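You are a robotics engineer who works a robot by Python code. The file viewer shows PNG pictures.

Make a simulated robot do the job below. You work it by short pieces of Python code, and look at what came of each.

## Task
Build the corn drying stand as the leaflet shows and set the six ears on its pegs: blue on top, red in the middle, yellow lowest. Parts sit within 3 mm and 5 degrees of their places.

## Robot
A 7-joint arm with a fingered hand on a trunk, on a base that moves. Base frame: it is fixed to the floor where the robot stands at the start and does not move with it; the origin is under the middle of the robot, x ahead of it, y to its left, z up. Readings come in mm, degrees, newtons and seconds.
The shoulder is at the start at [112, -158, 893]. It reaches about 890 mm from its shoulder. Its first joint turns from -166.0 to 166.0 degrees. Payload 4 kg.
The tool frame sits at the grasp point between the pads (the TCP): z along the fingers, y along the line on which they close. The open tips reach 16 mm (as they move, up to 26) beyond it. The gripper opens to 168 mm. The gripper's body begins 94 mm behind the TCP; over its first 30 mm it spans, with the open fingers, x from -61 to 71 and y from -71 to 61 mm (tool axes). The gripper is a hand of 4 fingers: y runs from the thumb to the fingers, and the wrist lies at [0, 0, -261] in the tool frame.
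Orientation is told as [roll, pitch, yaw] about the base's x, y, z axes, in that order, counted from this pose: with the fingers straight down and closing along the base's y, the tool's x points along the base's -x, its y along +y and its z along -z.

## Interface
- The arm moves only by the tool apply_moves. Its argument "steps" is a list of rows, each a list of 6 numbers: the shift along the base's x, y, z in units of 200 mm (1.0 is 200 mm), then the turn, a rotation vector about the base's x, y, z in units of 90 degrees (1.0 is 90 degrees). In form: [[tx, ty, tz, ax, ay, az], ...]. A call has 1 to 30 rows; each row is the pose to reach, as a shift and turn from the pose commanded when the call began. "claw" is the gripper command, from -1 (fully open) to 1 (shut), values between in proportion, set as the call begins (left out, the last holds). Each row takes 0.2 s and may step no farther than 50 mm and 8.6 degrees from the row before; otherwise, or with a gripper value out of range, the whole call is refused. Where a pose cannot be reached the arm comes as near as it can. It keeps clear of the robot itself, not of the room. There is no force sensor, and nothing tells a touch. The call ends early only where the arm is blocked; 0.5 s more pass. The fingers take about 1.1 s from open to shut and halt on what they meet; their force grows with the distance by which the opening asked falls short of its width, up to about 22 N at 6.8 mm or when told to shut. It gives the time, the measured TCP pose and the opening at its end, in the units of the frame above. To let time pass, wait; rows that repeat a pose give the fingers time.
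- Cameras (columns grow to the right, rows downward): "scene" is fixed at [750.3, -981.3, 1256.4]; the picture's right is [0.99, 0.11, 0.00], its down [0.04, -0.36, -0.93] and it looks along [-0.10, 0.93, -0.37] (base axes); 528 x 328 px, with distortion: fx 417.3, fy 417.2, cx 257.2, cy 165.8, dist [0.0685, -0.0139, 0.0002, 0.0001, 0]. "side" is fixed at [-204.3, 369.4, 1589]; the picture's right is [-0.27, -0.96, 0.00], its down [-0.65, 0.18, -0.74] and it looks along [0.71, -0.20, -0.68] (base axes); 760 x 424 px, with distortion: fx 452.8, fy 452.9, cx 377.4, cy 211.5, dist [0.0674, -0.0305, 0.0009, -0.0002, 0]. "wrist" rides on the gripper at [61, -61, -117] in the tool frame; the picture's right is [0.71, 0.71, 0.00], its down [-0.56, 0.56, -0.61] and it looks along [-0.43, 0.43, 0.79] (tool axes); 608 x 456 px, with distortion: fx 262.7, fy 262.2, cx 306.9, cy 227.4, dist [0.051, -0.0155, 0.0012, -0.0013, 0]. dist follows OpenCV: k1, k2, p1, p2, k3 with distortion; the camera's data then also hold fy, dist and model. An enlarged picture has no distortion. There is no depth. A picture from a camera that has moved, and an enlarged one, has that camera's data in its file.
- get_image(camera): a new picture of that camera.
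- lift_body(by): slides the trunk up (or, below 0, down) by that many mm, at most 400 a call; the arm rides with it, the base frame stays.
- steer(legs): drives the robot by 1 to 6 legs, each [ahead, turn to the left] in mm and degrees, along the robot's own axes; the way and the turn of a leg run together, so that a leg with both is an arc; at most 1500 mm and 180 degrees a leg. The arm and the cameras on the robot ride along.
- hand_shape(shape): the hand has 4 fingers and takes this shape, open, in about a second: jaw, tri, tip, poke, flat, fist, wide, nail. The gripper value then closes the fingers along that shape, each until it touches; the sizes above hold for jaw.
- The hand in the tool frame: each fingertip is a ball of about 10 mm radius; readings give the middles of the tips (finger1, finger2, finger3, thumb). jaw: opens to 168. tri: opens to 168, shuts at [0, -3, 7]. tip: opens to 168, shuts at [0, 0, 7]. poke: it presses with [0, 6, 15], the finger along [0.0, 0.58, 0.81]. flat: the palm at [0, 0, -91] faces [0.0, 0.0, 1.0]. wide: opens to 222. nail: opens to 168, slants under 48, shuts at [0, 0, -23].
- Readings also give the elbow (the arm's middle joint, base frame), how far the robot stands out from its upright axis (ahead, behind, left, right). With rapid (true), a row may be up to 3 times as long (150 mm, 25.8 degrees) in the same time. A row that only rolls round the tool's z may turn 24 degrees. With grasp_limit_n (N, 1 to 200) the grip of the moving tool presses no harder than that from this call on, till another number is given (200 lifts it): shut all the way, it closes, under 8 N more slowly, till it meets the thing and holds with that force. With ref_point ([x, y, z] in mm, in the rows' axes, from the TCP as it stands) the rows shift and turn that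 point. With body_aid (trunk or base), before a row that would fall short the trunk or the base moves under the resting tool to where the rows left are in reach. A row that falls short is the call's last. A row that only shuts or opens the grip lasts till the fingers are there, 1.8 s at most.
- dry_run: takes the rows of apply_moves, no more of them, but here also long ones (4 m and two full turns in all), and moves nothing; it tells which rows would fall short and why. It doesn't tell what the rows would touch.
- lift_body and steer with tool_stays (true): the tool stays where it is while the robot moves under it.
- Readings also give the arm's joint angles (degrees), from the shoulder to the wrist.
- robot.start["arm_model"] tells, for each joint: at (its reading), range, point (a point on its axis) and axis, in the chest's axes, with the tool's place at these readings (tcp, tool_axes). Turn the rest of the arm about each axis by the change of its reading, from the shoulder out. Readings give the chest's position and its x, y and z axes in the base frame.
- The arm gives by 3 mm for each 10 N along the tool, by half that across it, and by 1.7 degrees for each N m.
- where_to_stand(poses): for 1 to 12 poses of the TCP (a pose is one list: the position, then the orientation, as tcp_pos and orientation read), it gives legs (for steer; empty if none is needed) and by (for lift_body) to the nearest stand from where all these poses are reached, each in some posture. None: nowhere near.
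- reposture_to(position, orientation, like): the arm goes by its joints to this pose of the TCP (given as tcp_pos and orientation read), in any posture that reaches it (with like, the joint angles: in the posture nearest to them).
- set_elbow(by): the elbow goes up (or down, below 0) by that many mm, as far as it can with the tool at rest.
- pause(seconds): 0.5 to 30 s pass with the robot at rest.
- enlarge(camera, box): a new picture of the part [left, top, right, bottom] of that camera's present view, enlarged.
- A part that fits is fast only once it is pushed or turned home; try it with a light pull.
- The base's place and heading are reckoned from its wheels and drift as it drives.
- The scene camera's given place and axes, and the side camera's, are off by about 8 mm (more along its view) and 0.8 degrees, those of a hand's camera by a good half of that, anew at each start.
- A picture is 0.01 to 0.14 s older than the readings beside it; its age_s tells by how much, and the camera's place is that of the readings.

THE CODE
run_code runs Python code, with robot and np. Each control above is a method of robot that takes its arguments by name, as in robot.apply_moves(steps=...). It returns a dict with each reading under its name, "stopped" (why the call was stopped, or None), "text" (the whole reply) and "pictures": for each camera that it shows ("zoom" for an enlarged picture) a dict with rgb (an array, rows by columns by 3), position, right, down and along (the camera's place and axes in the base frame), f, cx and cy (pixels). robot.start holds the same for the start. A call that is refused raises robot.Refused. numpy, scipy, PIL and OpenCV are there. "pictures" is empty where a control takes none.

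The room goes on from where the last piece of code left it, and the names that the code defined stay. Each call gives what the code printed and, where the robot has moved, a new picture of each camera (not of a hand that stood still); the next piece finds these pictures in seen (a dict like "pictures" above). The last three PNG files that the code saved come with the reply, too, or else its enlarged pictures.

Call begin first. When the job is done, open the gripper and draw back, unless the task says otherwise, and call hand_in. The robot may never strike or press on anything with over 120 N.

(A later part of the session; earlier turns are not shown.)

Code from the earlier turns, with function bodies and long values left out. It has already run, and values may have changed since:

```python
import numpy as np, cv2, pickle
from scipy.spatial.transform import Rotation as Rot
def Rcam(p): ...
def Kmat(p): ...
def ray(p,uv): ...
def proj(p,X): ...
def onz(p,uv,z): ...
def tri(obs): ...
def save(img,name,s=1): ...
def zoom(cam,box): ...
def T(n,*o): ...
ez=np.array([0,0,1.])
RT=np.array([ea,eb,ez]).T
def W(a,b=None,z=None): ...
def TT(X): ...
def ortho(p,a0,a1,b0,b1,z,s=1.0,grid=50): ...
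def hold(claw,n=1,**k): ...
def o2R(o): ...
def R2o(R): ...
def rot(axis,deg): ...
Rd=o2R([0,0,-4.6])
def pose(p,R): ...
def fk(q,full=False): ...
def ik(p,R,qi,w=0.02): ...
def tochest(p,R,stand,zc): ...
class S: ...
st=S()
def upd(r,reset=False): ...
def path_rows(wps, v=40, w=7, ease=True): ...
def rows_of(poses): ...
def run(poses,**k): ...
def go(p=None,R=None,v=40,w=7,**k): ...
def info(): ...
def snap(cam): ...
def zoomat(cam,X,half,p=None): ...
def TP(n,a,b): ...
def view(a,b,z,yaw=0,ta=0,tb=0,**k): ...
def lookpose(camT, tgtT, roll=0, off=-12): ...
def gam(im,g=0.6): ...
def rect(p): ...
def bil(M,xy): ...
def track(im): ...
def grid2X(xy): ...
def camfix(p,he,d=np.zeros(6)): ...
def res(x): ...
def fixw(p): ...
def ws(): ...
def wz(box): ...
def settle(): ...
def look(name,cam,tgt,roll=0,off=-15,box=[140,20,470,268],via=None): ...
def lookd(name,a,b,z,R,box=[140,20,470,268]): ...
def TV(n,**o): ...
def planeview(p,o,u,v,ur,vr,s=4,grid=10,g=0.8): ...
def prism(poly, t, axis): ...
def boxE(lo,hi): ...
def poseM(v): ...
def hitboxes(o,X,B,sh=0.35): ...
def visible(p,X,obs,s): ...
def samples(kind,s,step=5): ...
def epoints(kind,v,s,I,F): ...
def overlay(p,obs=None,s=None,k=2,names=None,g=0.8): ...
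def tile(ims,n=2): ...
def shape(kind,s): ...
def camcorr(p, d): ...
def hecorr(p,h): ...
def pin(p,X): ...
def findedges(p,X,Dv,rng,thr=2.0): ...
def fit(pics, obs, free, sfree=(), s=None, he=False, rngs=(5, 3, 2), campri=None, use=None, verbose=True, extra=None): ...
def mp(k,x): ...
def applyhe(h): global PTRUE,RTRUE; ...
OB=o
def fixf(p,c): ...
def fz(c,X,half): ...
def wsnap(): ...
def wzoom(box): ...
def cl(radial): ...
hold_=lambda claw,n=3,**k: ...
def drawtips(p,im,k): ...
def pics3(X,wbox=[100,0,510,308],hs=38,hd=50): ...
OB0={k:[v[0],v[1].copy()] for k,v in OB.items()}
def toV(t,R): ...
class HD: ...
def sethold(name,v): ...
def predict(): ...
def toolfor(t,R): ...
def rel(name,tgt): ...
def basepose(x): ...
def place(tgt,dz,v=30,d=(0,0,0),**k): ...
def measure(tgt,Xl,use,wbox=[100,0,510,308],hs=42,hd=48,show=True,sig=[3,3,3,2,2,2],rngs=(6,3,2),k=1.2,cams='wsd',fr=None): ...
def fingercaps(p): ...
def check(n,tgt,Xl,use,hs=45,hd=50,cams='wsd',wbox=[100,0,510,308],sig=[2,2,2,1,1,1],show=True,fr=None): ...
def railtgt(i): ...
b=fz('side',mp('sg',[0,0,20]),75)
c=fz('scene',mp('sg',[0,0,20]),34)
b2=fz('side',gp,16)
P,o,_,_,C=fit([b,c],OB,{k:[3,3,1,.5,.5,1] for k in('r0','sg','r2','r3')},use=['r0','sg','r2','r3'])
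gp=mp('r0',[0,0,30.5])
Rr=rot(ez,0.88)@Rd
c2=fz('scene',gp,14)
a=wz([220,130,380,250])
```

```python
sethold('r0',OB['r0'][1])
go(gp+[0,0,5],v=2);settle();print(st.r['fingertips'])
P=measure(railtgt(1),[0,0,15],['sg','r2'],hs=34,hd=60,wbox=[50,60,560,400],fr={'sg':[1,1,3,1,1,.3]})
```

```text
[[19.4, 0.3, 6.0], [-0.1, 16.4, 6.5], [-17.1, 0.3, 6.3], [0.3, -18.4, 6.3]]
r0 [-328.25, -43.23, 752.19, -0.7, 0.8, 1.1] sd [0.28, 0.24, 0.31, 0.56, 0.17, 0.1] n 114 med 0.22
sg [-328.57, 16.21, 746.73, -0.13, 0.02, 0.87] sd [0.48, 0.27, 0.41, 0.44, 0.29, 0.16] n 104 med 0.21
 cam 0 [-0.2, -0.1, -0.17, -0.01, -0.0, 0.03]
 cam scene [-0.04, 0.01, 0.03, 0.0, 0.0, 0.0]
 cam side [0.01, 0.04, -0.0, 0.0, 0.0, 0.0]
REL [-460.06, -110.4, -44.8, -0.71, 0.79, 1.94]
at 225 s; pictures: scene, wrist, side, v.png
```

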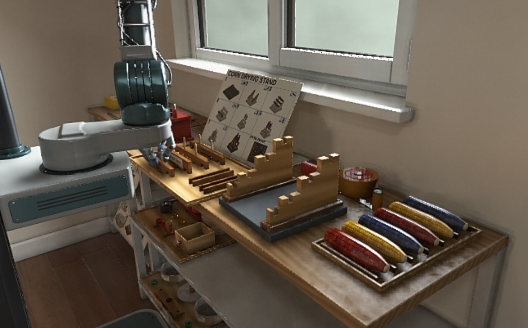

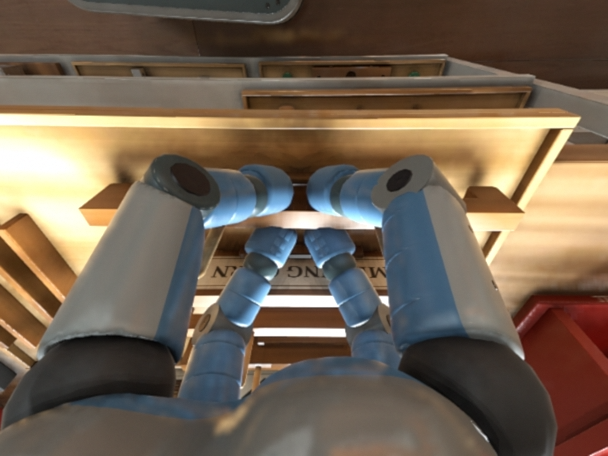

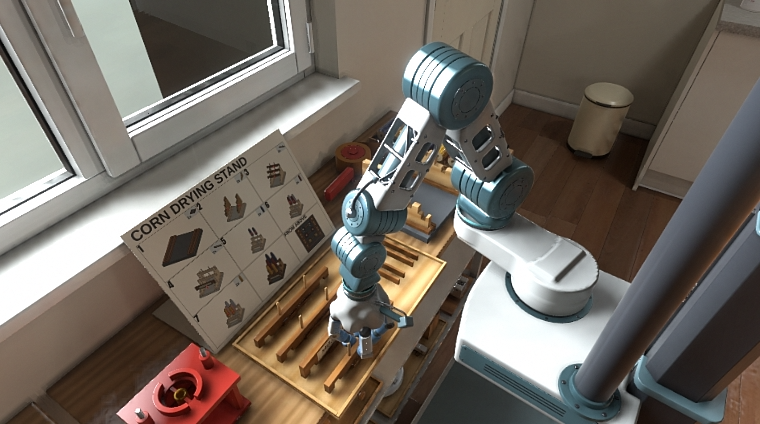

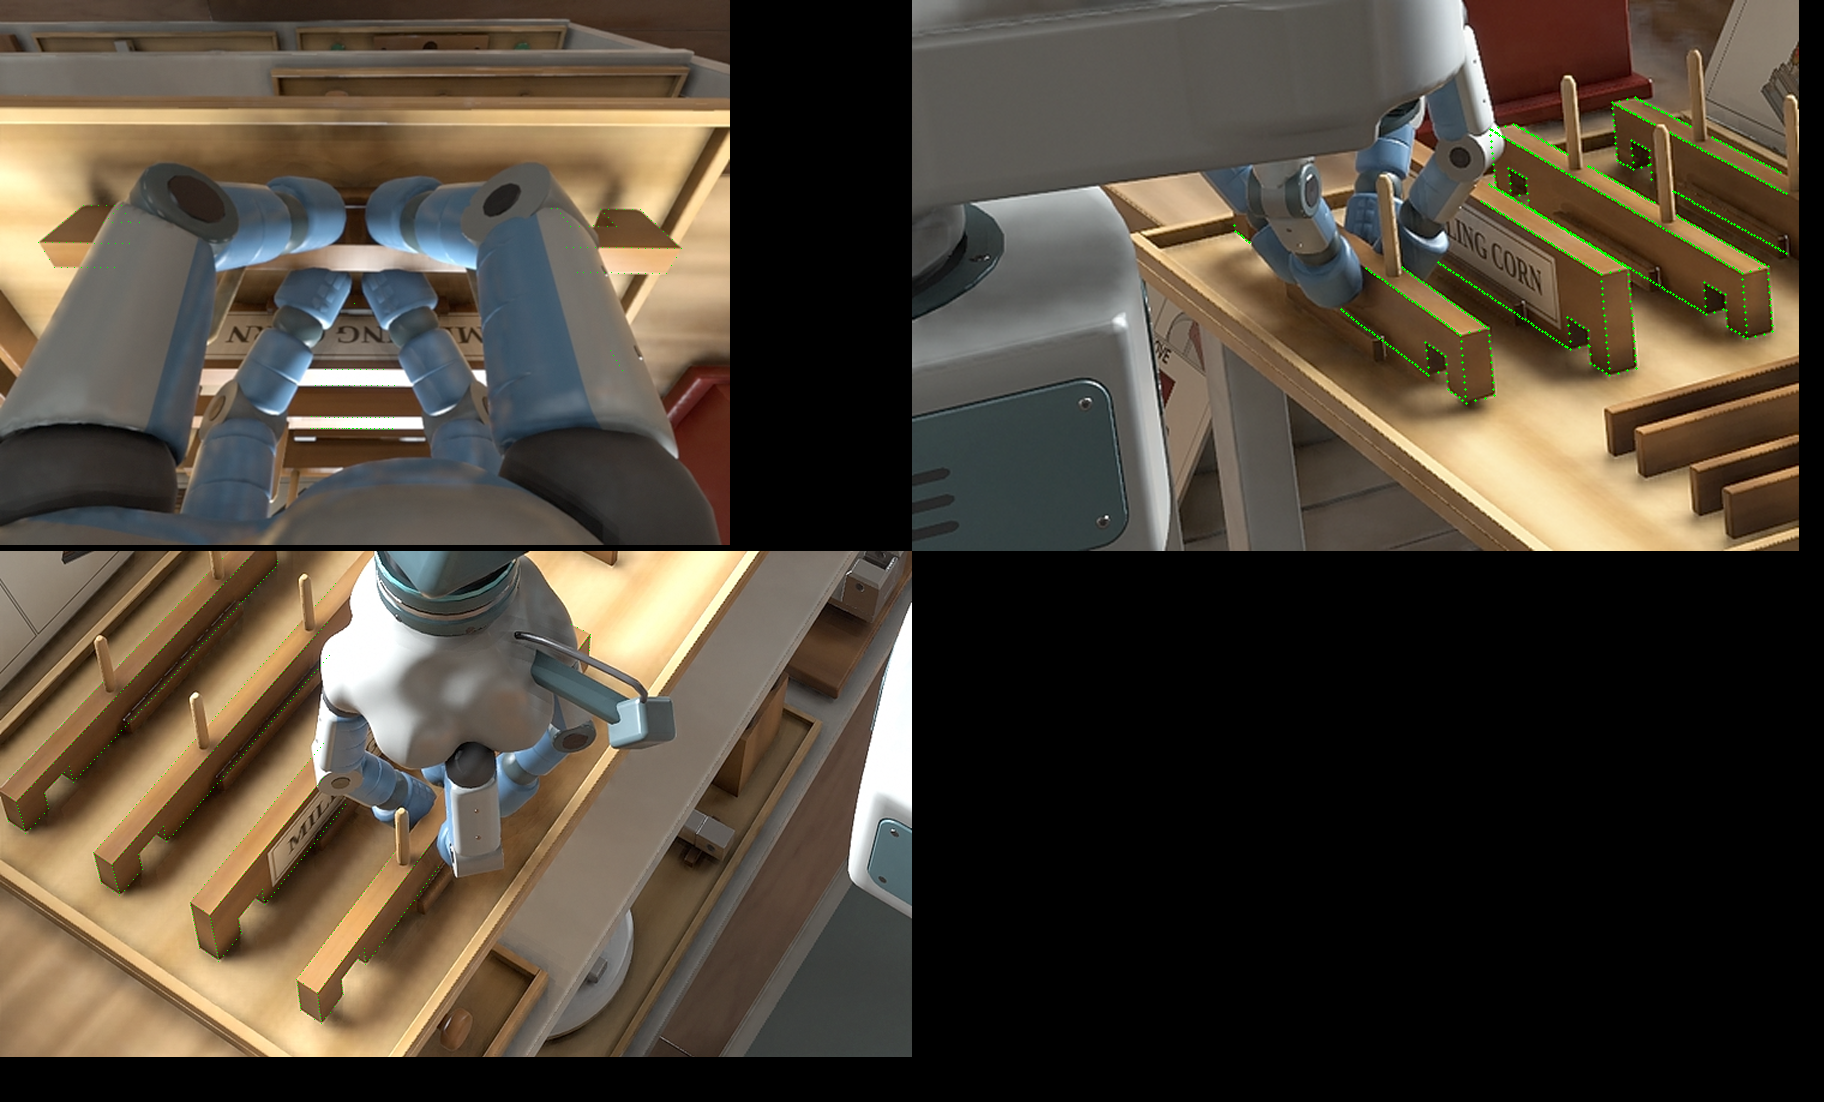

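```python
go(gp+[0,0,20],v=4);go(gp+[0,0,135],v=20)
tgt=railtgt(1)
place(tgt,88,v=30);place(tgt,36,v=12);info()
RB=[50,60,560,400]
P=measure(tgt,[0,0,5],['wA','wB','base'],hs=42,hd=48,wbox=RB)
```

```text
tcpT [134.1  58.2 862.8] err [ 0.6 -1.2 -0.3] rot err [0.1 0.2 0.1] w 20.6 q [65.6, -53.2, 13.6, 124.0, 0.7, 41.4, -58.3] chest z 1064.0
r0 [134.11, 59.92, 832.74, -0.54, 0.63, -0.64] sd [0.23, 0.2, 0.21, 0.58, 0.11, 0.09] n 132 med 0.28
 cam 0 [1.75, 0.56, -0.66, 0.02, -0.09, 0.01]
 cam scene [-0.1, 0.08, 0.08, 0.01, 0.0, 0.0]
 cam side [0.1, -0.08, -0.08, -0.0, -0.0, -0.0]
REL [0.73, -0.43, 35.75, -0.55, 0.63, 0.21]
at 235 s; pictures: scene, wrist, side, v.png
```

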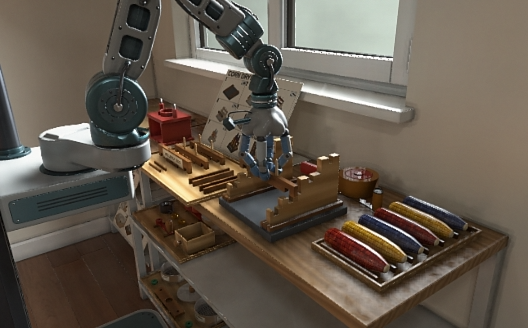

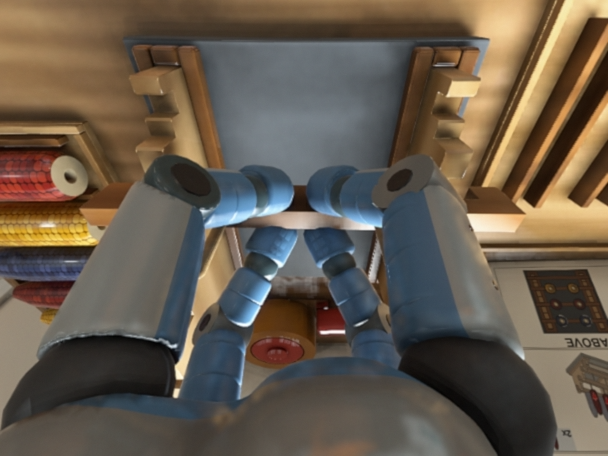

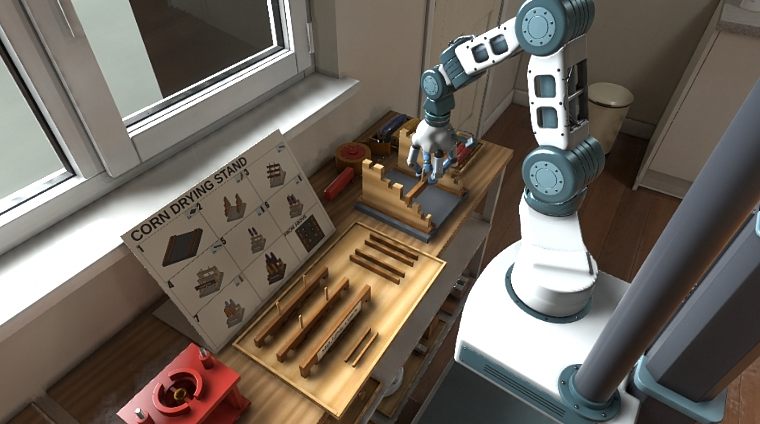

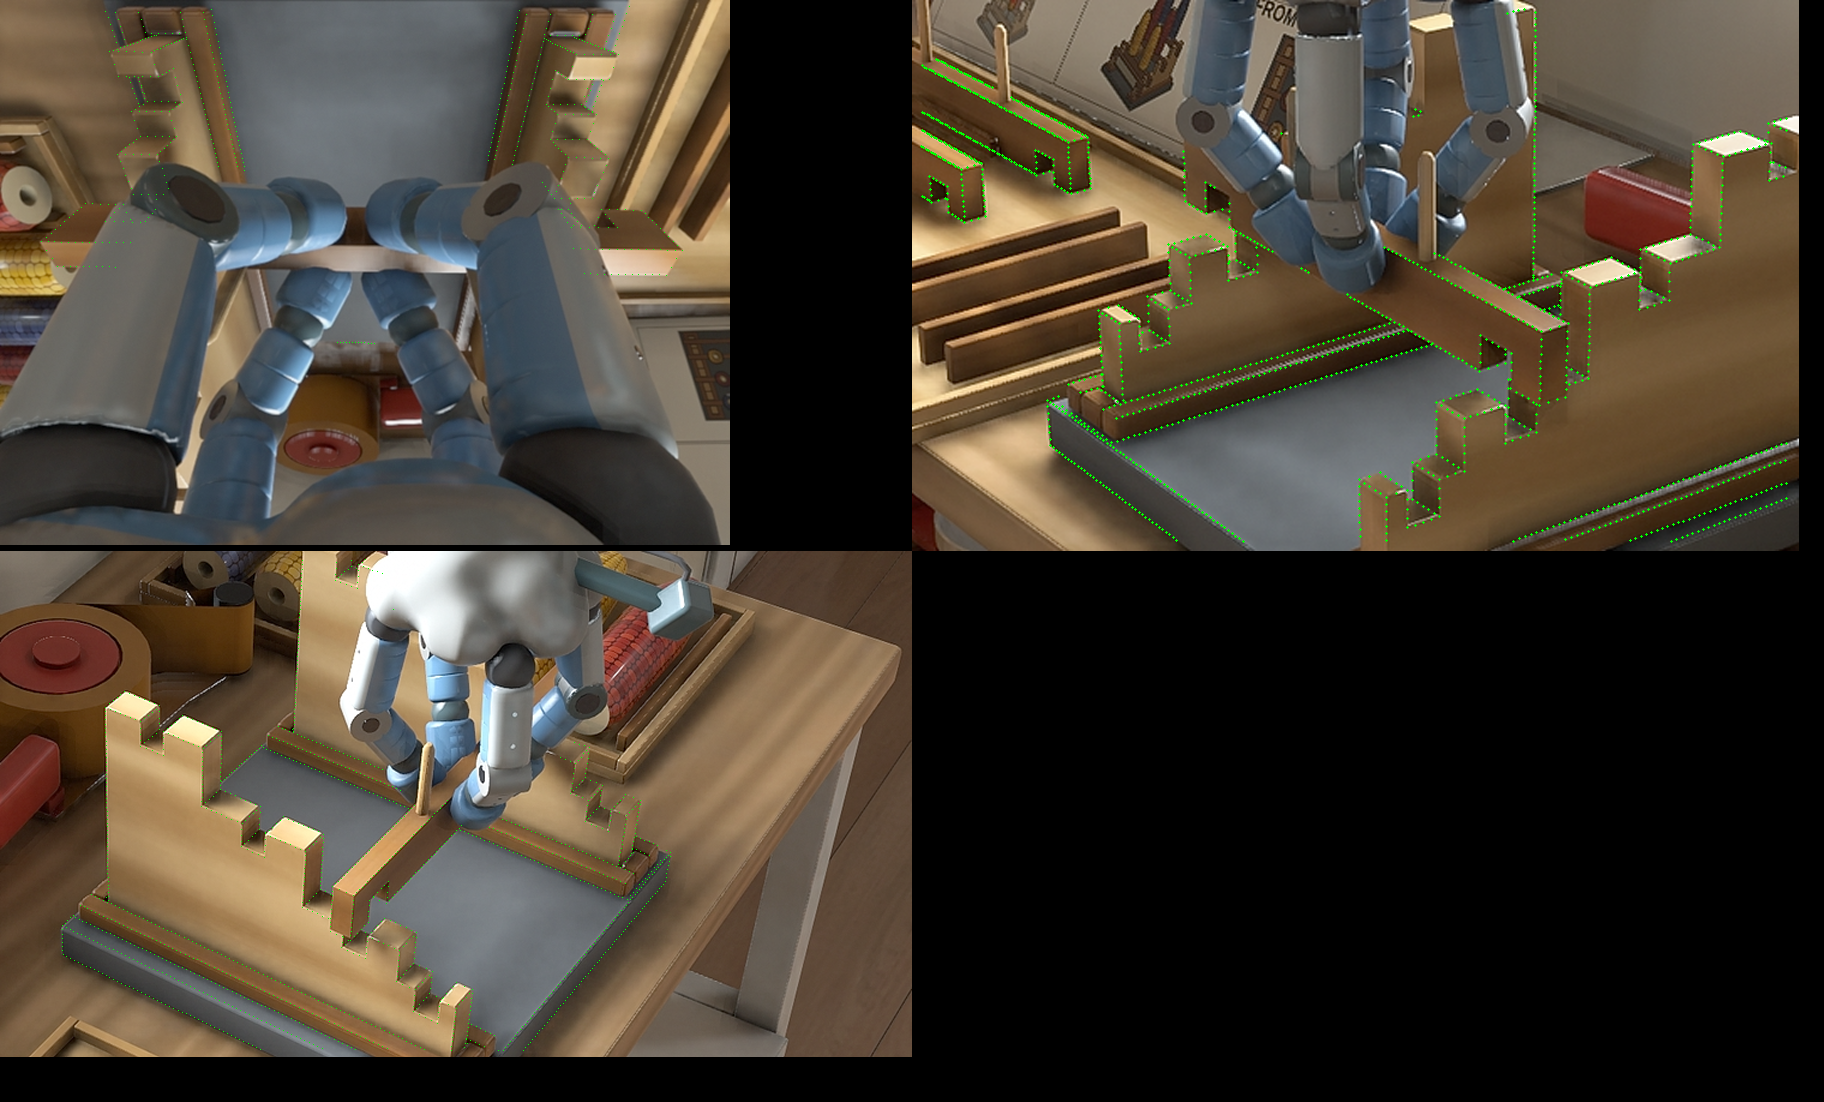

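```python
def stepto(tgt,dz,g=0.8,v=2,gr=None):
    e=rel(HD.name,tgt);k=1-g;kr=1-(g if gr is None else gr)
    t=tgt[0]+tgt[1]@np.array([k*e[0],k*e[1],dz]);R=tgt[1]@Rot.from_rotvec(np.radians(kr*e[3:])).as_matrix()
    go(*toolfor(t,R),v=v,w=1);settle();predict()
import io,contextlib
def qm(tgt,Xl,use,**k):
    with contextlib.redirect_stdout(io.StringIO()): P=measure(tgt,Xl,use,**k)
    e=rel(HD.name,tgt);print('REL',e.round(2).tolist(),'w',st.r['gripper_width']);return e
def railm(show=False): return qm(tgt,[0,0,5],[k for k in PL if k!=HD.name],hs=42,hd=48,wbox=RB,rngs=(4,2.5,2),show=show,sig=[2,2,2,1.5,1.5,1.5])
PL=['base','wA','wB']
def railin():
    stepto(tgt,30,g=0.9);e=railm()
    for i in range(3):
        if max(abs(e[0]),abs(e[1])+1.6*abs(e[5]))<0.7: break
        stepto(tgt,30);e=railm()
    stepto(tgt,17,v=3);e=railm()
    assert e[2]<18.5
    for i in range(4):
        if max(abs(e[0]),abs(e[1])+1.6*abs(e[5]))<0.5 and abs(e[4])<0.4: break
        stepto(tgt,16.5,g=0.7);e=railm()
    stepto(tgt,11,g=0.5,v=1.5);e=railm(True)
    return e
e=railin()
```

```text
REL [-0.89, 0.2, 30.37, -0.03, -0.03, 0.09] w 20.7
REL [0.04, -0.29, 30.02, -0.1, -0.03, 0.08] w 20.7
REL [0.34, -0.14, 16.9, -0.02, 0.25, -0.19] w 21.1
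REL [0.22, -0.44, 11.49, 0.04, 0.07, -0.3] w 21.2
at 243 s; pictures: scene, wrist, side, v.png
```

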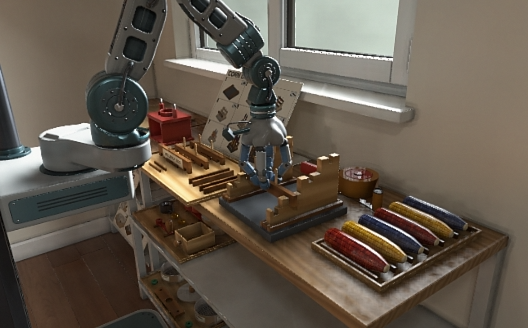

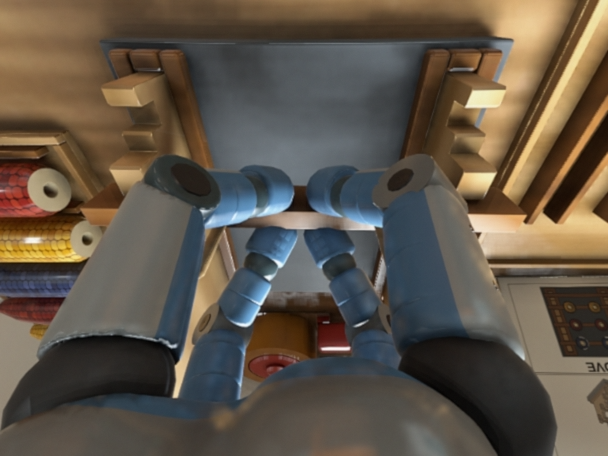

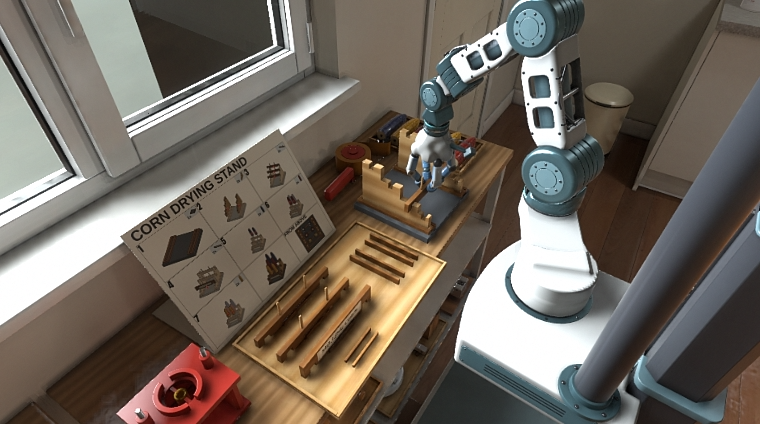

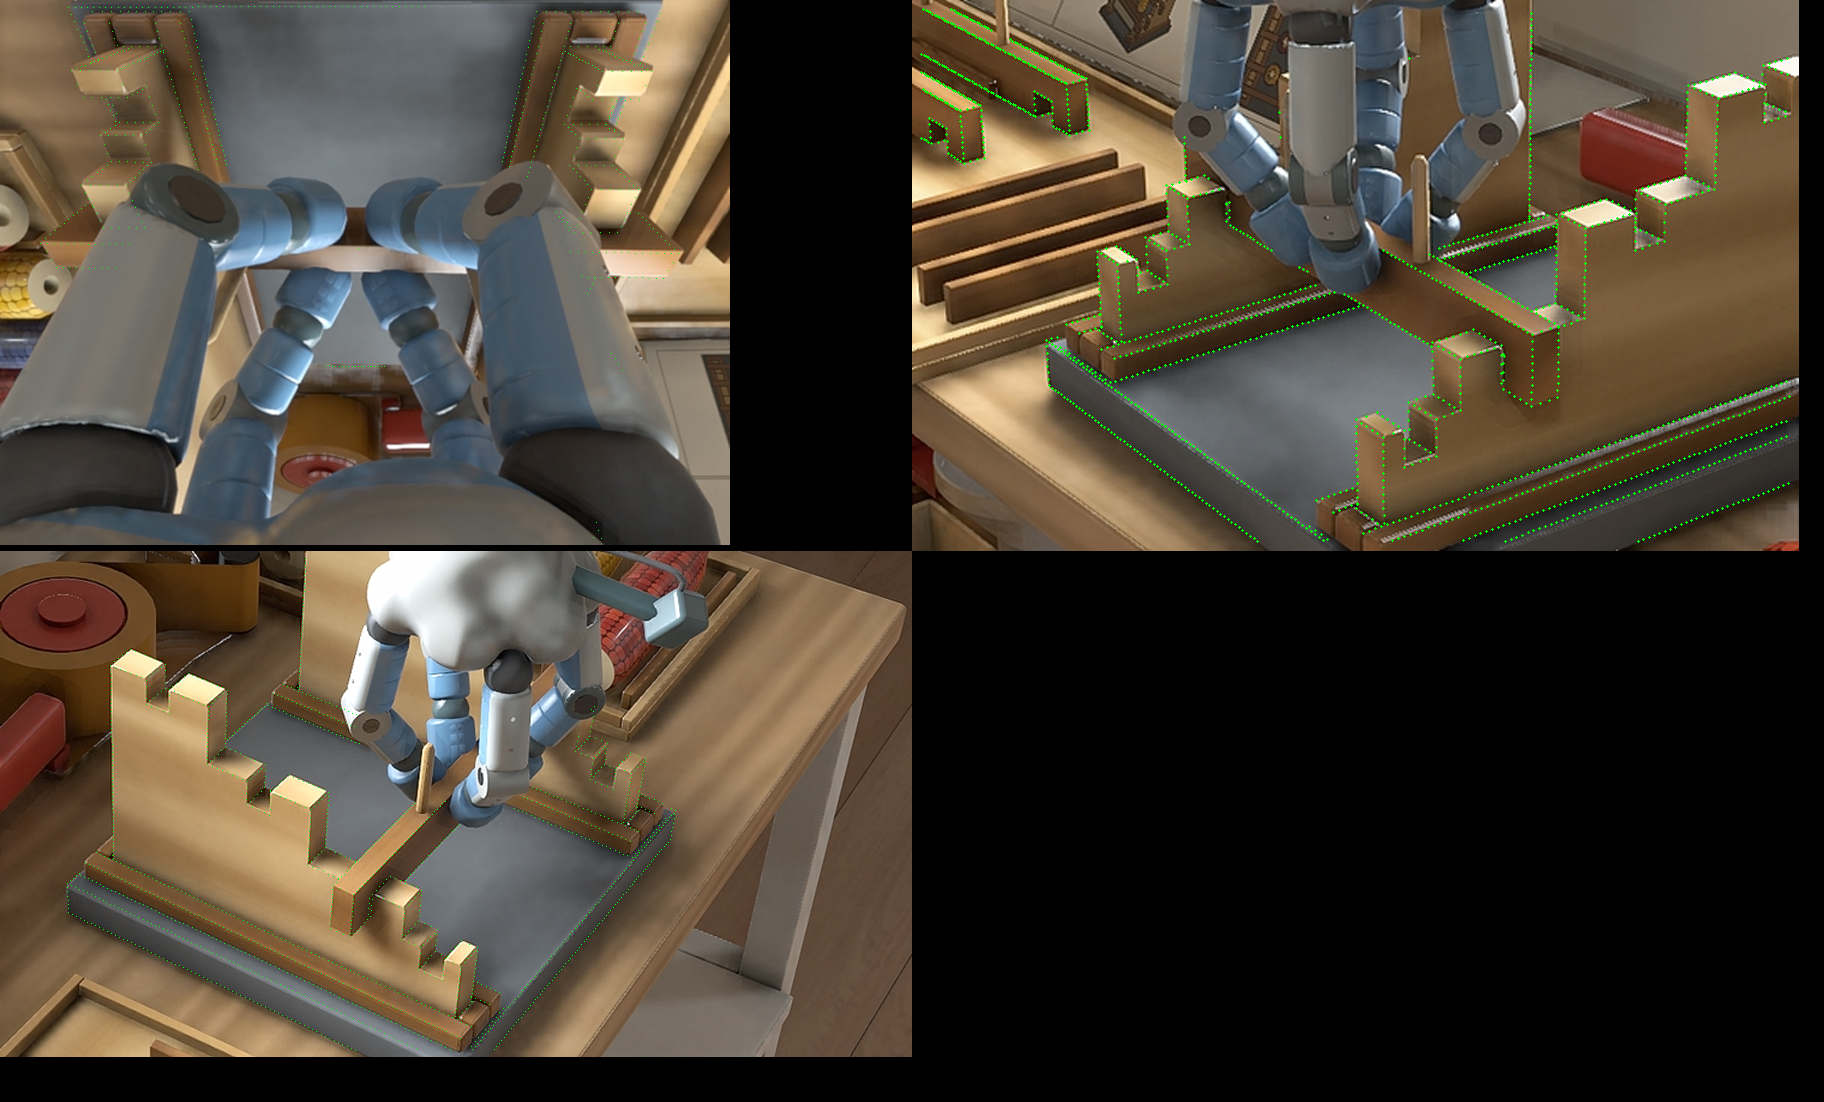

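```python
def railhome(rad=32):
    stepto(tgt,4,g=0.6,v=2);e=railm();assert e[2]<5.5 and abs(e[4])<0.7
    stepto(tgt,-1.2,g=0.5,v=1.5);e=railm();assert e[2]<1.0
    n=HD.name
    hold_(cl(rad),n=4);settle()
    go(st.cp+[0,0,30],v=8);go(st.cp+[0,0,70],v=15);settle();PL.append(n)
    return check(n,tgt,[0,0,15],[k for k in PL if k!=n],wbox=RB)
P=railhome()
```

```text
REL [-0.37, 0.3, 4.04, 0.22, -0.13, -0.04] w 20.8
REL [-0.03, 0.26, 0.59, -0.38, 0.03, -0.04] w 21.0
r0 [133.27, 60.64, 797.58, -0.39, 0.02, -0.83] sd [0.27, 0.19, 0.22, 0.41, 0.13, 0.09] n 167 med 0.15
 cam 0 [-0.03, -0.12, -0.6, 0.02, 0.01, 0.01]
 cam scene [-0.07, 0.06, 0.03, 0.0, -0.0, 0.0]
 cam side [0.11, -0.11, -0.08, -0.0, -0.0, -0.01]
REL [-0.11, 0.28, 0.58, -0.39, 0.02, 0.01]
at 253 s; pictures: scene, wrist, side, v.png
```

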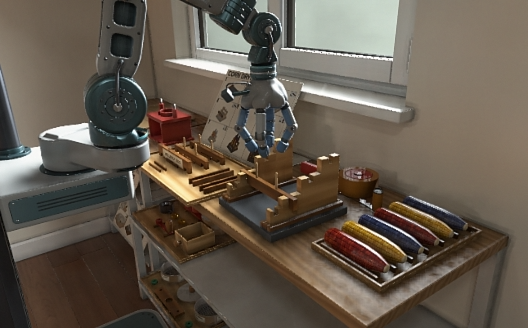

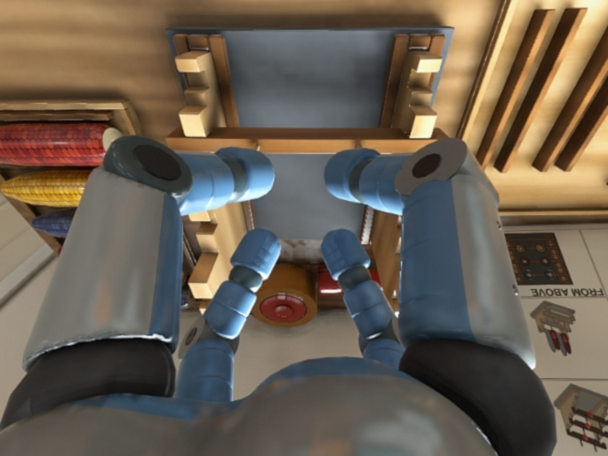

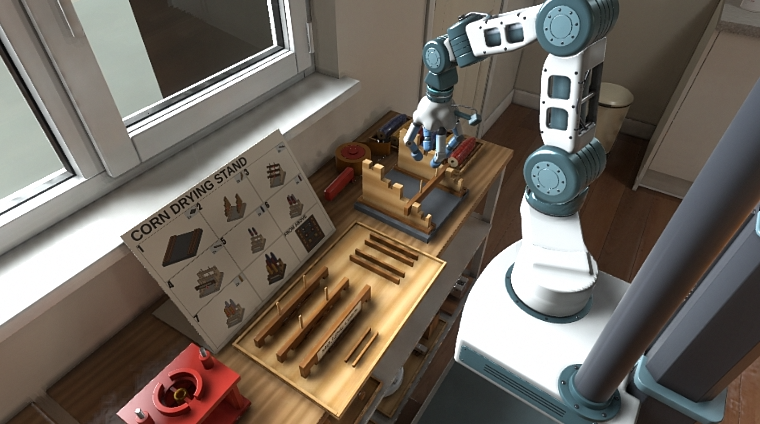

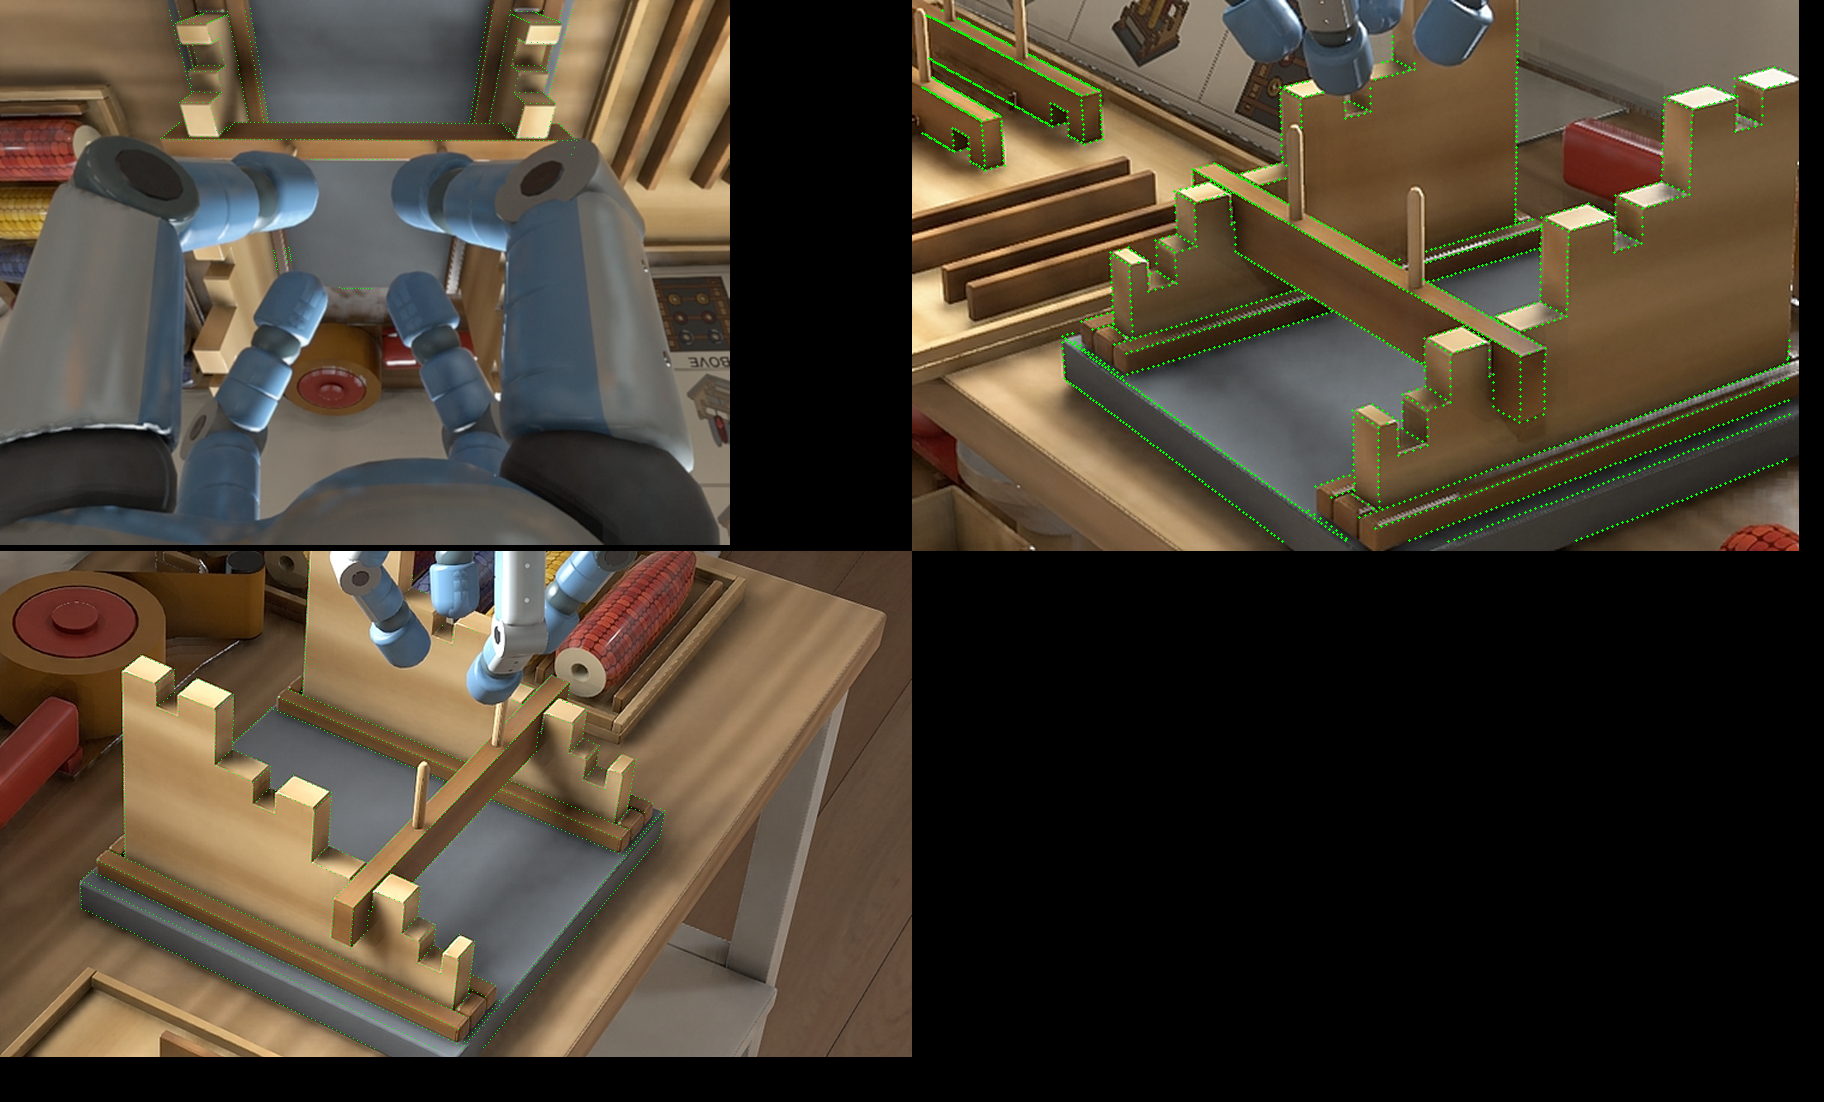

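```python
def pickrail(n,h=30.5,x=0,rad=29.5,ref=None,lim=12):
    global gp
    Rr=rot(ez,OB[n][1][5])@Rd;gp=mp(n,[x,0,h])
    if st.cp[2]<950: go(np.r_[st.cp[:2],955],v=20)
    go(np.r_[gp[:2],955],Rr,claw=cl(rad));go(gp+[0,0,55],v=25);settle();info();print(st.r['fingertips'])
    go(gp+[0,0,12],v=10);settle();info()
    a=wz([50,60,560,400]);P,o,_,_,C=fit([a],OB,{},use=[k for k in OB if k not in PL],rngs=(4,2.5,2),campri=[1,1,1,.1,.1,.1])
    dd=P[0]['tp']-st.cp;print('true-cmd',dd@RT);dd=np.clip(dd,-1.2,1.2)*0.7
    go(gp-dd,v=3);settle();info()
    hold_(1,n=8,grasp_limit_n=lim);settle();print(st.r['fingertips'])
    rr=np.mean([np.hypot(t[0],t[1]) for t in st.r['fingertips']]);print('radial',rr);assert 15.5<rr<19.8
    sethold(n,OB[n][1]);go(st.cp+[0,0,5],v=2);settle()
    return measure(railtgt(1),[0,0,15],[ref] if ref else [],hs=34,hd=60,wbox=RB,fr={ref:[1,1,3,1,1,.3]} if ref else None)
P=pickrail('r3',ref='r2')
```

```text
tcpT [-330.   137.3  832.3] err [ 0.4  1.  -0.1] rot err [-0.2 -0.1 -0.2] w 40.5 q [16.7, -61.8, 33.9, 99.1, -0.2, 47.2, -1.9] chest z 1064.3
[[28.5, 0.0, 7.7], [-0.1, 28.7, 6.0], [-28.7, -0.4, 6.1], [1.0, -28.7, 5.9]]
tcpT [-329.6  136.5  789.2] err [ 0.7  0.1 -0.2] rot err [-0.2 -0.1 -0.2] w 40.5 q [16.3, -61.4, 39.7, 99.7, -0.1, 40.8, -1.9] chest z 1064.3
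 cam 0 [-0.03, 0.92, -0.62, 0.01, -0.01, 0.03]
true-cmd [-0.2  0.6 -0.6]
tcpT [-329.4  137.5  777.1] err [ 0.8  1.6 -0.7] rot err [-0.2 -0.1 -0.2] w 40.5 q [17.0, -62.2, 41.0, 99.0, -0.2, 40.2, -1.8] chest z 1060.8
[[18.0, -0.7, 5.8], [0.3, 18.4, 4.8], [-17.9, 0.8, 4.6], [0.3, -18.2, 4.8]]
radial 18.134097998699275
r3 [-329.3, 136.62, 753.47, -1.25, -0.03, 0.8] sd [0.35, 0.36, 0.42, 0.6, 0.13, 0.09] n 137 med 0.25
r2 [-329.34, 75.92, 746.99, -0.57, 0.01, 0.87] sd [0.38, 0.32, 0.43, 0.29, 0.11, 0.06] n 224 med 0.18
 cam 0 [0.14, 0.37, -0.15, 0.0, -0.01, 0.05]
 cam scene [-0.06, -0.0, 0.03, 0.0, 0.0, 0.01]
 cam side [0.02, -0.09, 0.01, -0.0, -0.0, -0.01]
REL [-463.76, 69.42, -43.53, -1.25, -0.04, 1.65]
at 269 s; pictures: scene, wrist, side, v.png
```

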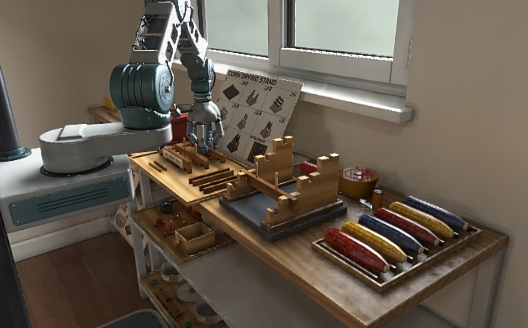

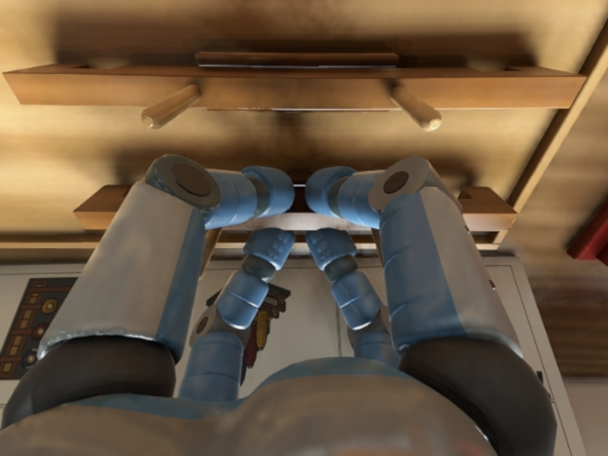

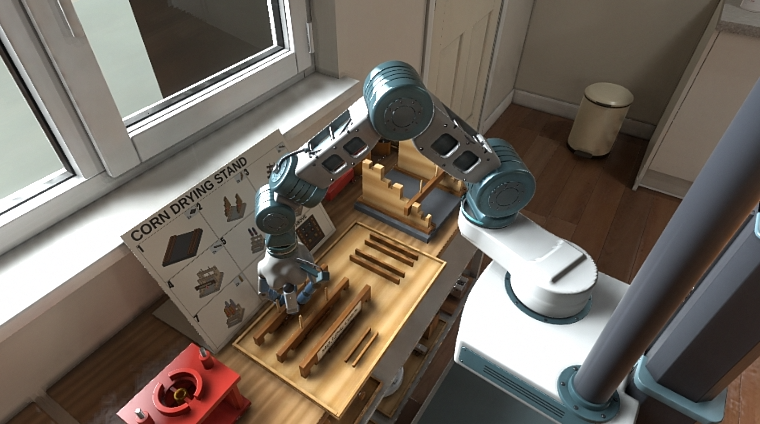

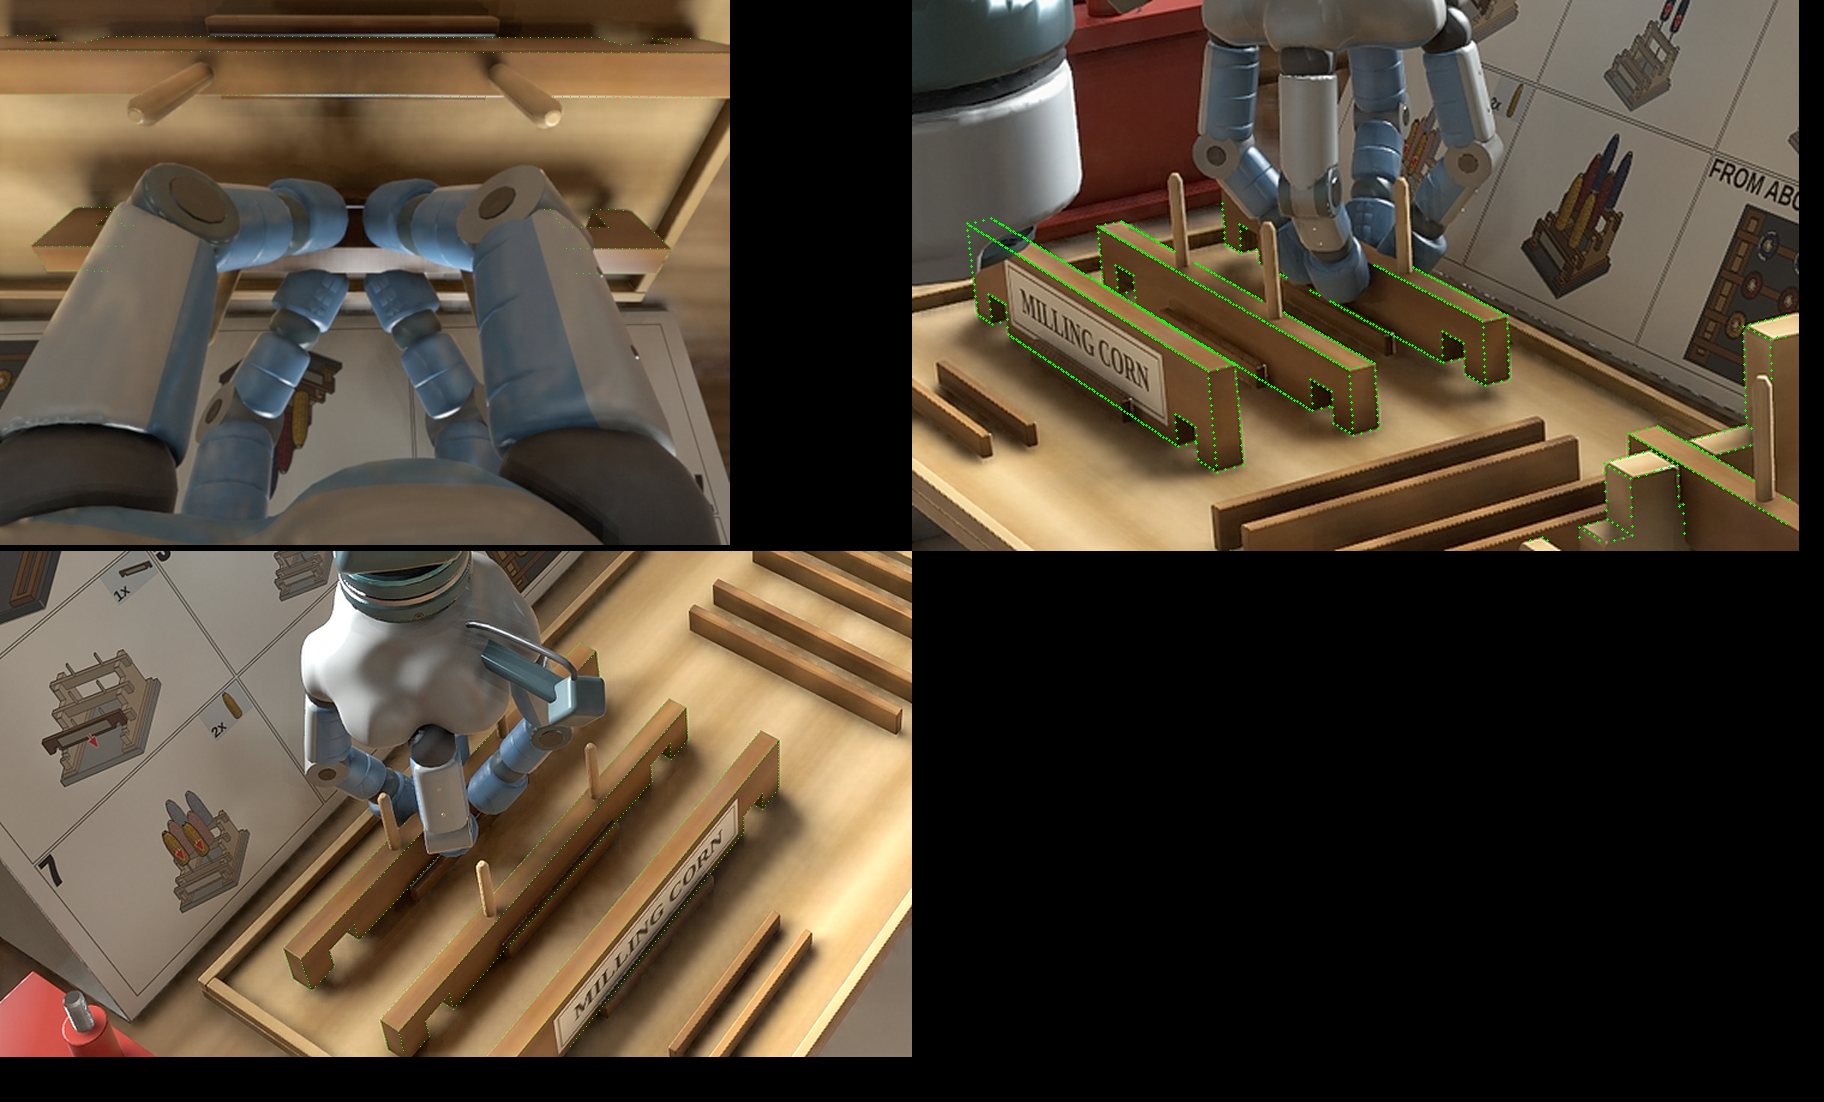

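```python
def carry(i,zc=920):
    global tgt
    tgt=railtgt(i);tgt=(tgt[0]+[0,0,0.5],tgt[1])
    go(st.cp+[0,0,15],v=4);predict();go(st.cp+[0,0,max(zc,tgt[0][2]+50)-OB[HD.name][1][2]],v=20)
    place(tgt,max(zc-tgt[0][2],50),v=30);place(tgt,36,v=12);info()
    return qm(tgt,[0,0,5],PL,hs=42,hd=48,wbox=RB,show=False)
e=carry(2);assert np.abs(e[[0,1]]).max()<3
e=railin()
```

```text
tcpT [134.6 119.1 897.5] err [ 1.1 -0.  -0.4] rot err [0.1 0.1 0.2] w 22.4 q [61.7, -49.6, 17.6, 109.6, -0.5, 51.4, -57.4] chest z 1062.1
REL [1.39, 0.88, 35.13, -0.12, 0.25, 0.17] w 22.4
REL [-0.31, 0.36, 30.69, -0.07, 0.29, 0.19] w 22.4
REL [0.7, -0.39, 16.44, -0.18, 0.12, -0.04] w 22.4
REL [0.07, 0.52, 16.13, 0.14, -0.16, -0.02] w 22.4
REL [0.24, 0.47, 16.95, 0.17, -0.17, -0.05] w 22.4
REL [0.19, -0.82, 17.23, -0.25, 0.15, 0.02] w 22.4
REL [0.42, -0.53, 15.68, -0.01, 0.04, -0.04] w 22.4
REL [-0.37, -0.3, 11.59, 0.18, -0.03, -0.04] w 22.8
at 291 s; pictures: scene, wrist, side, v.png
```

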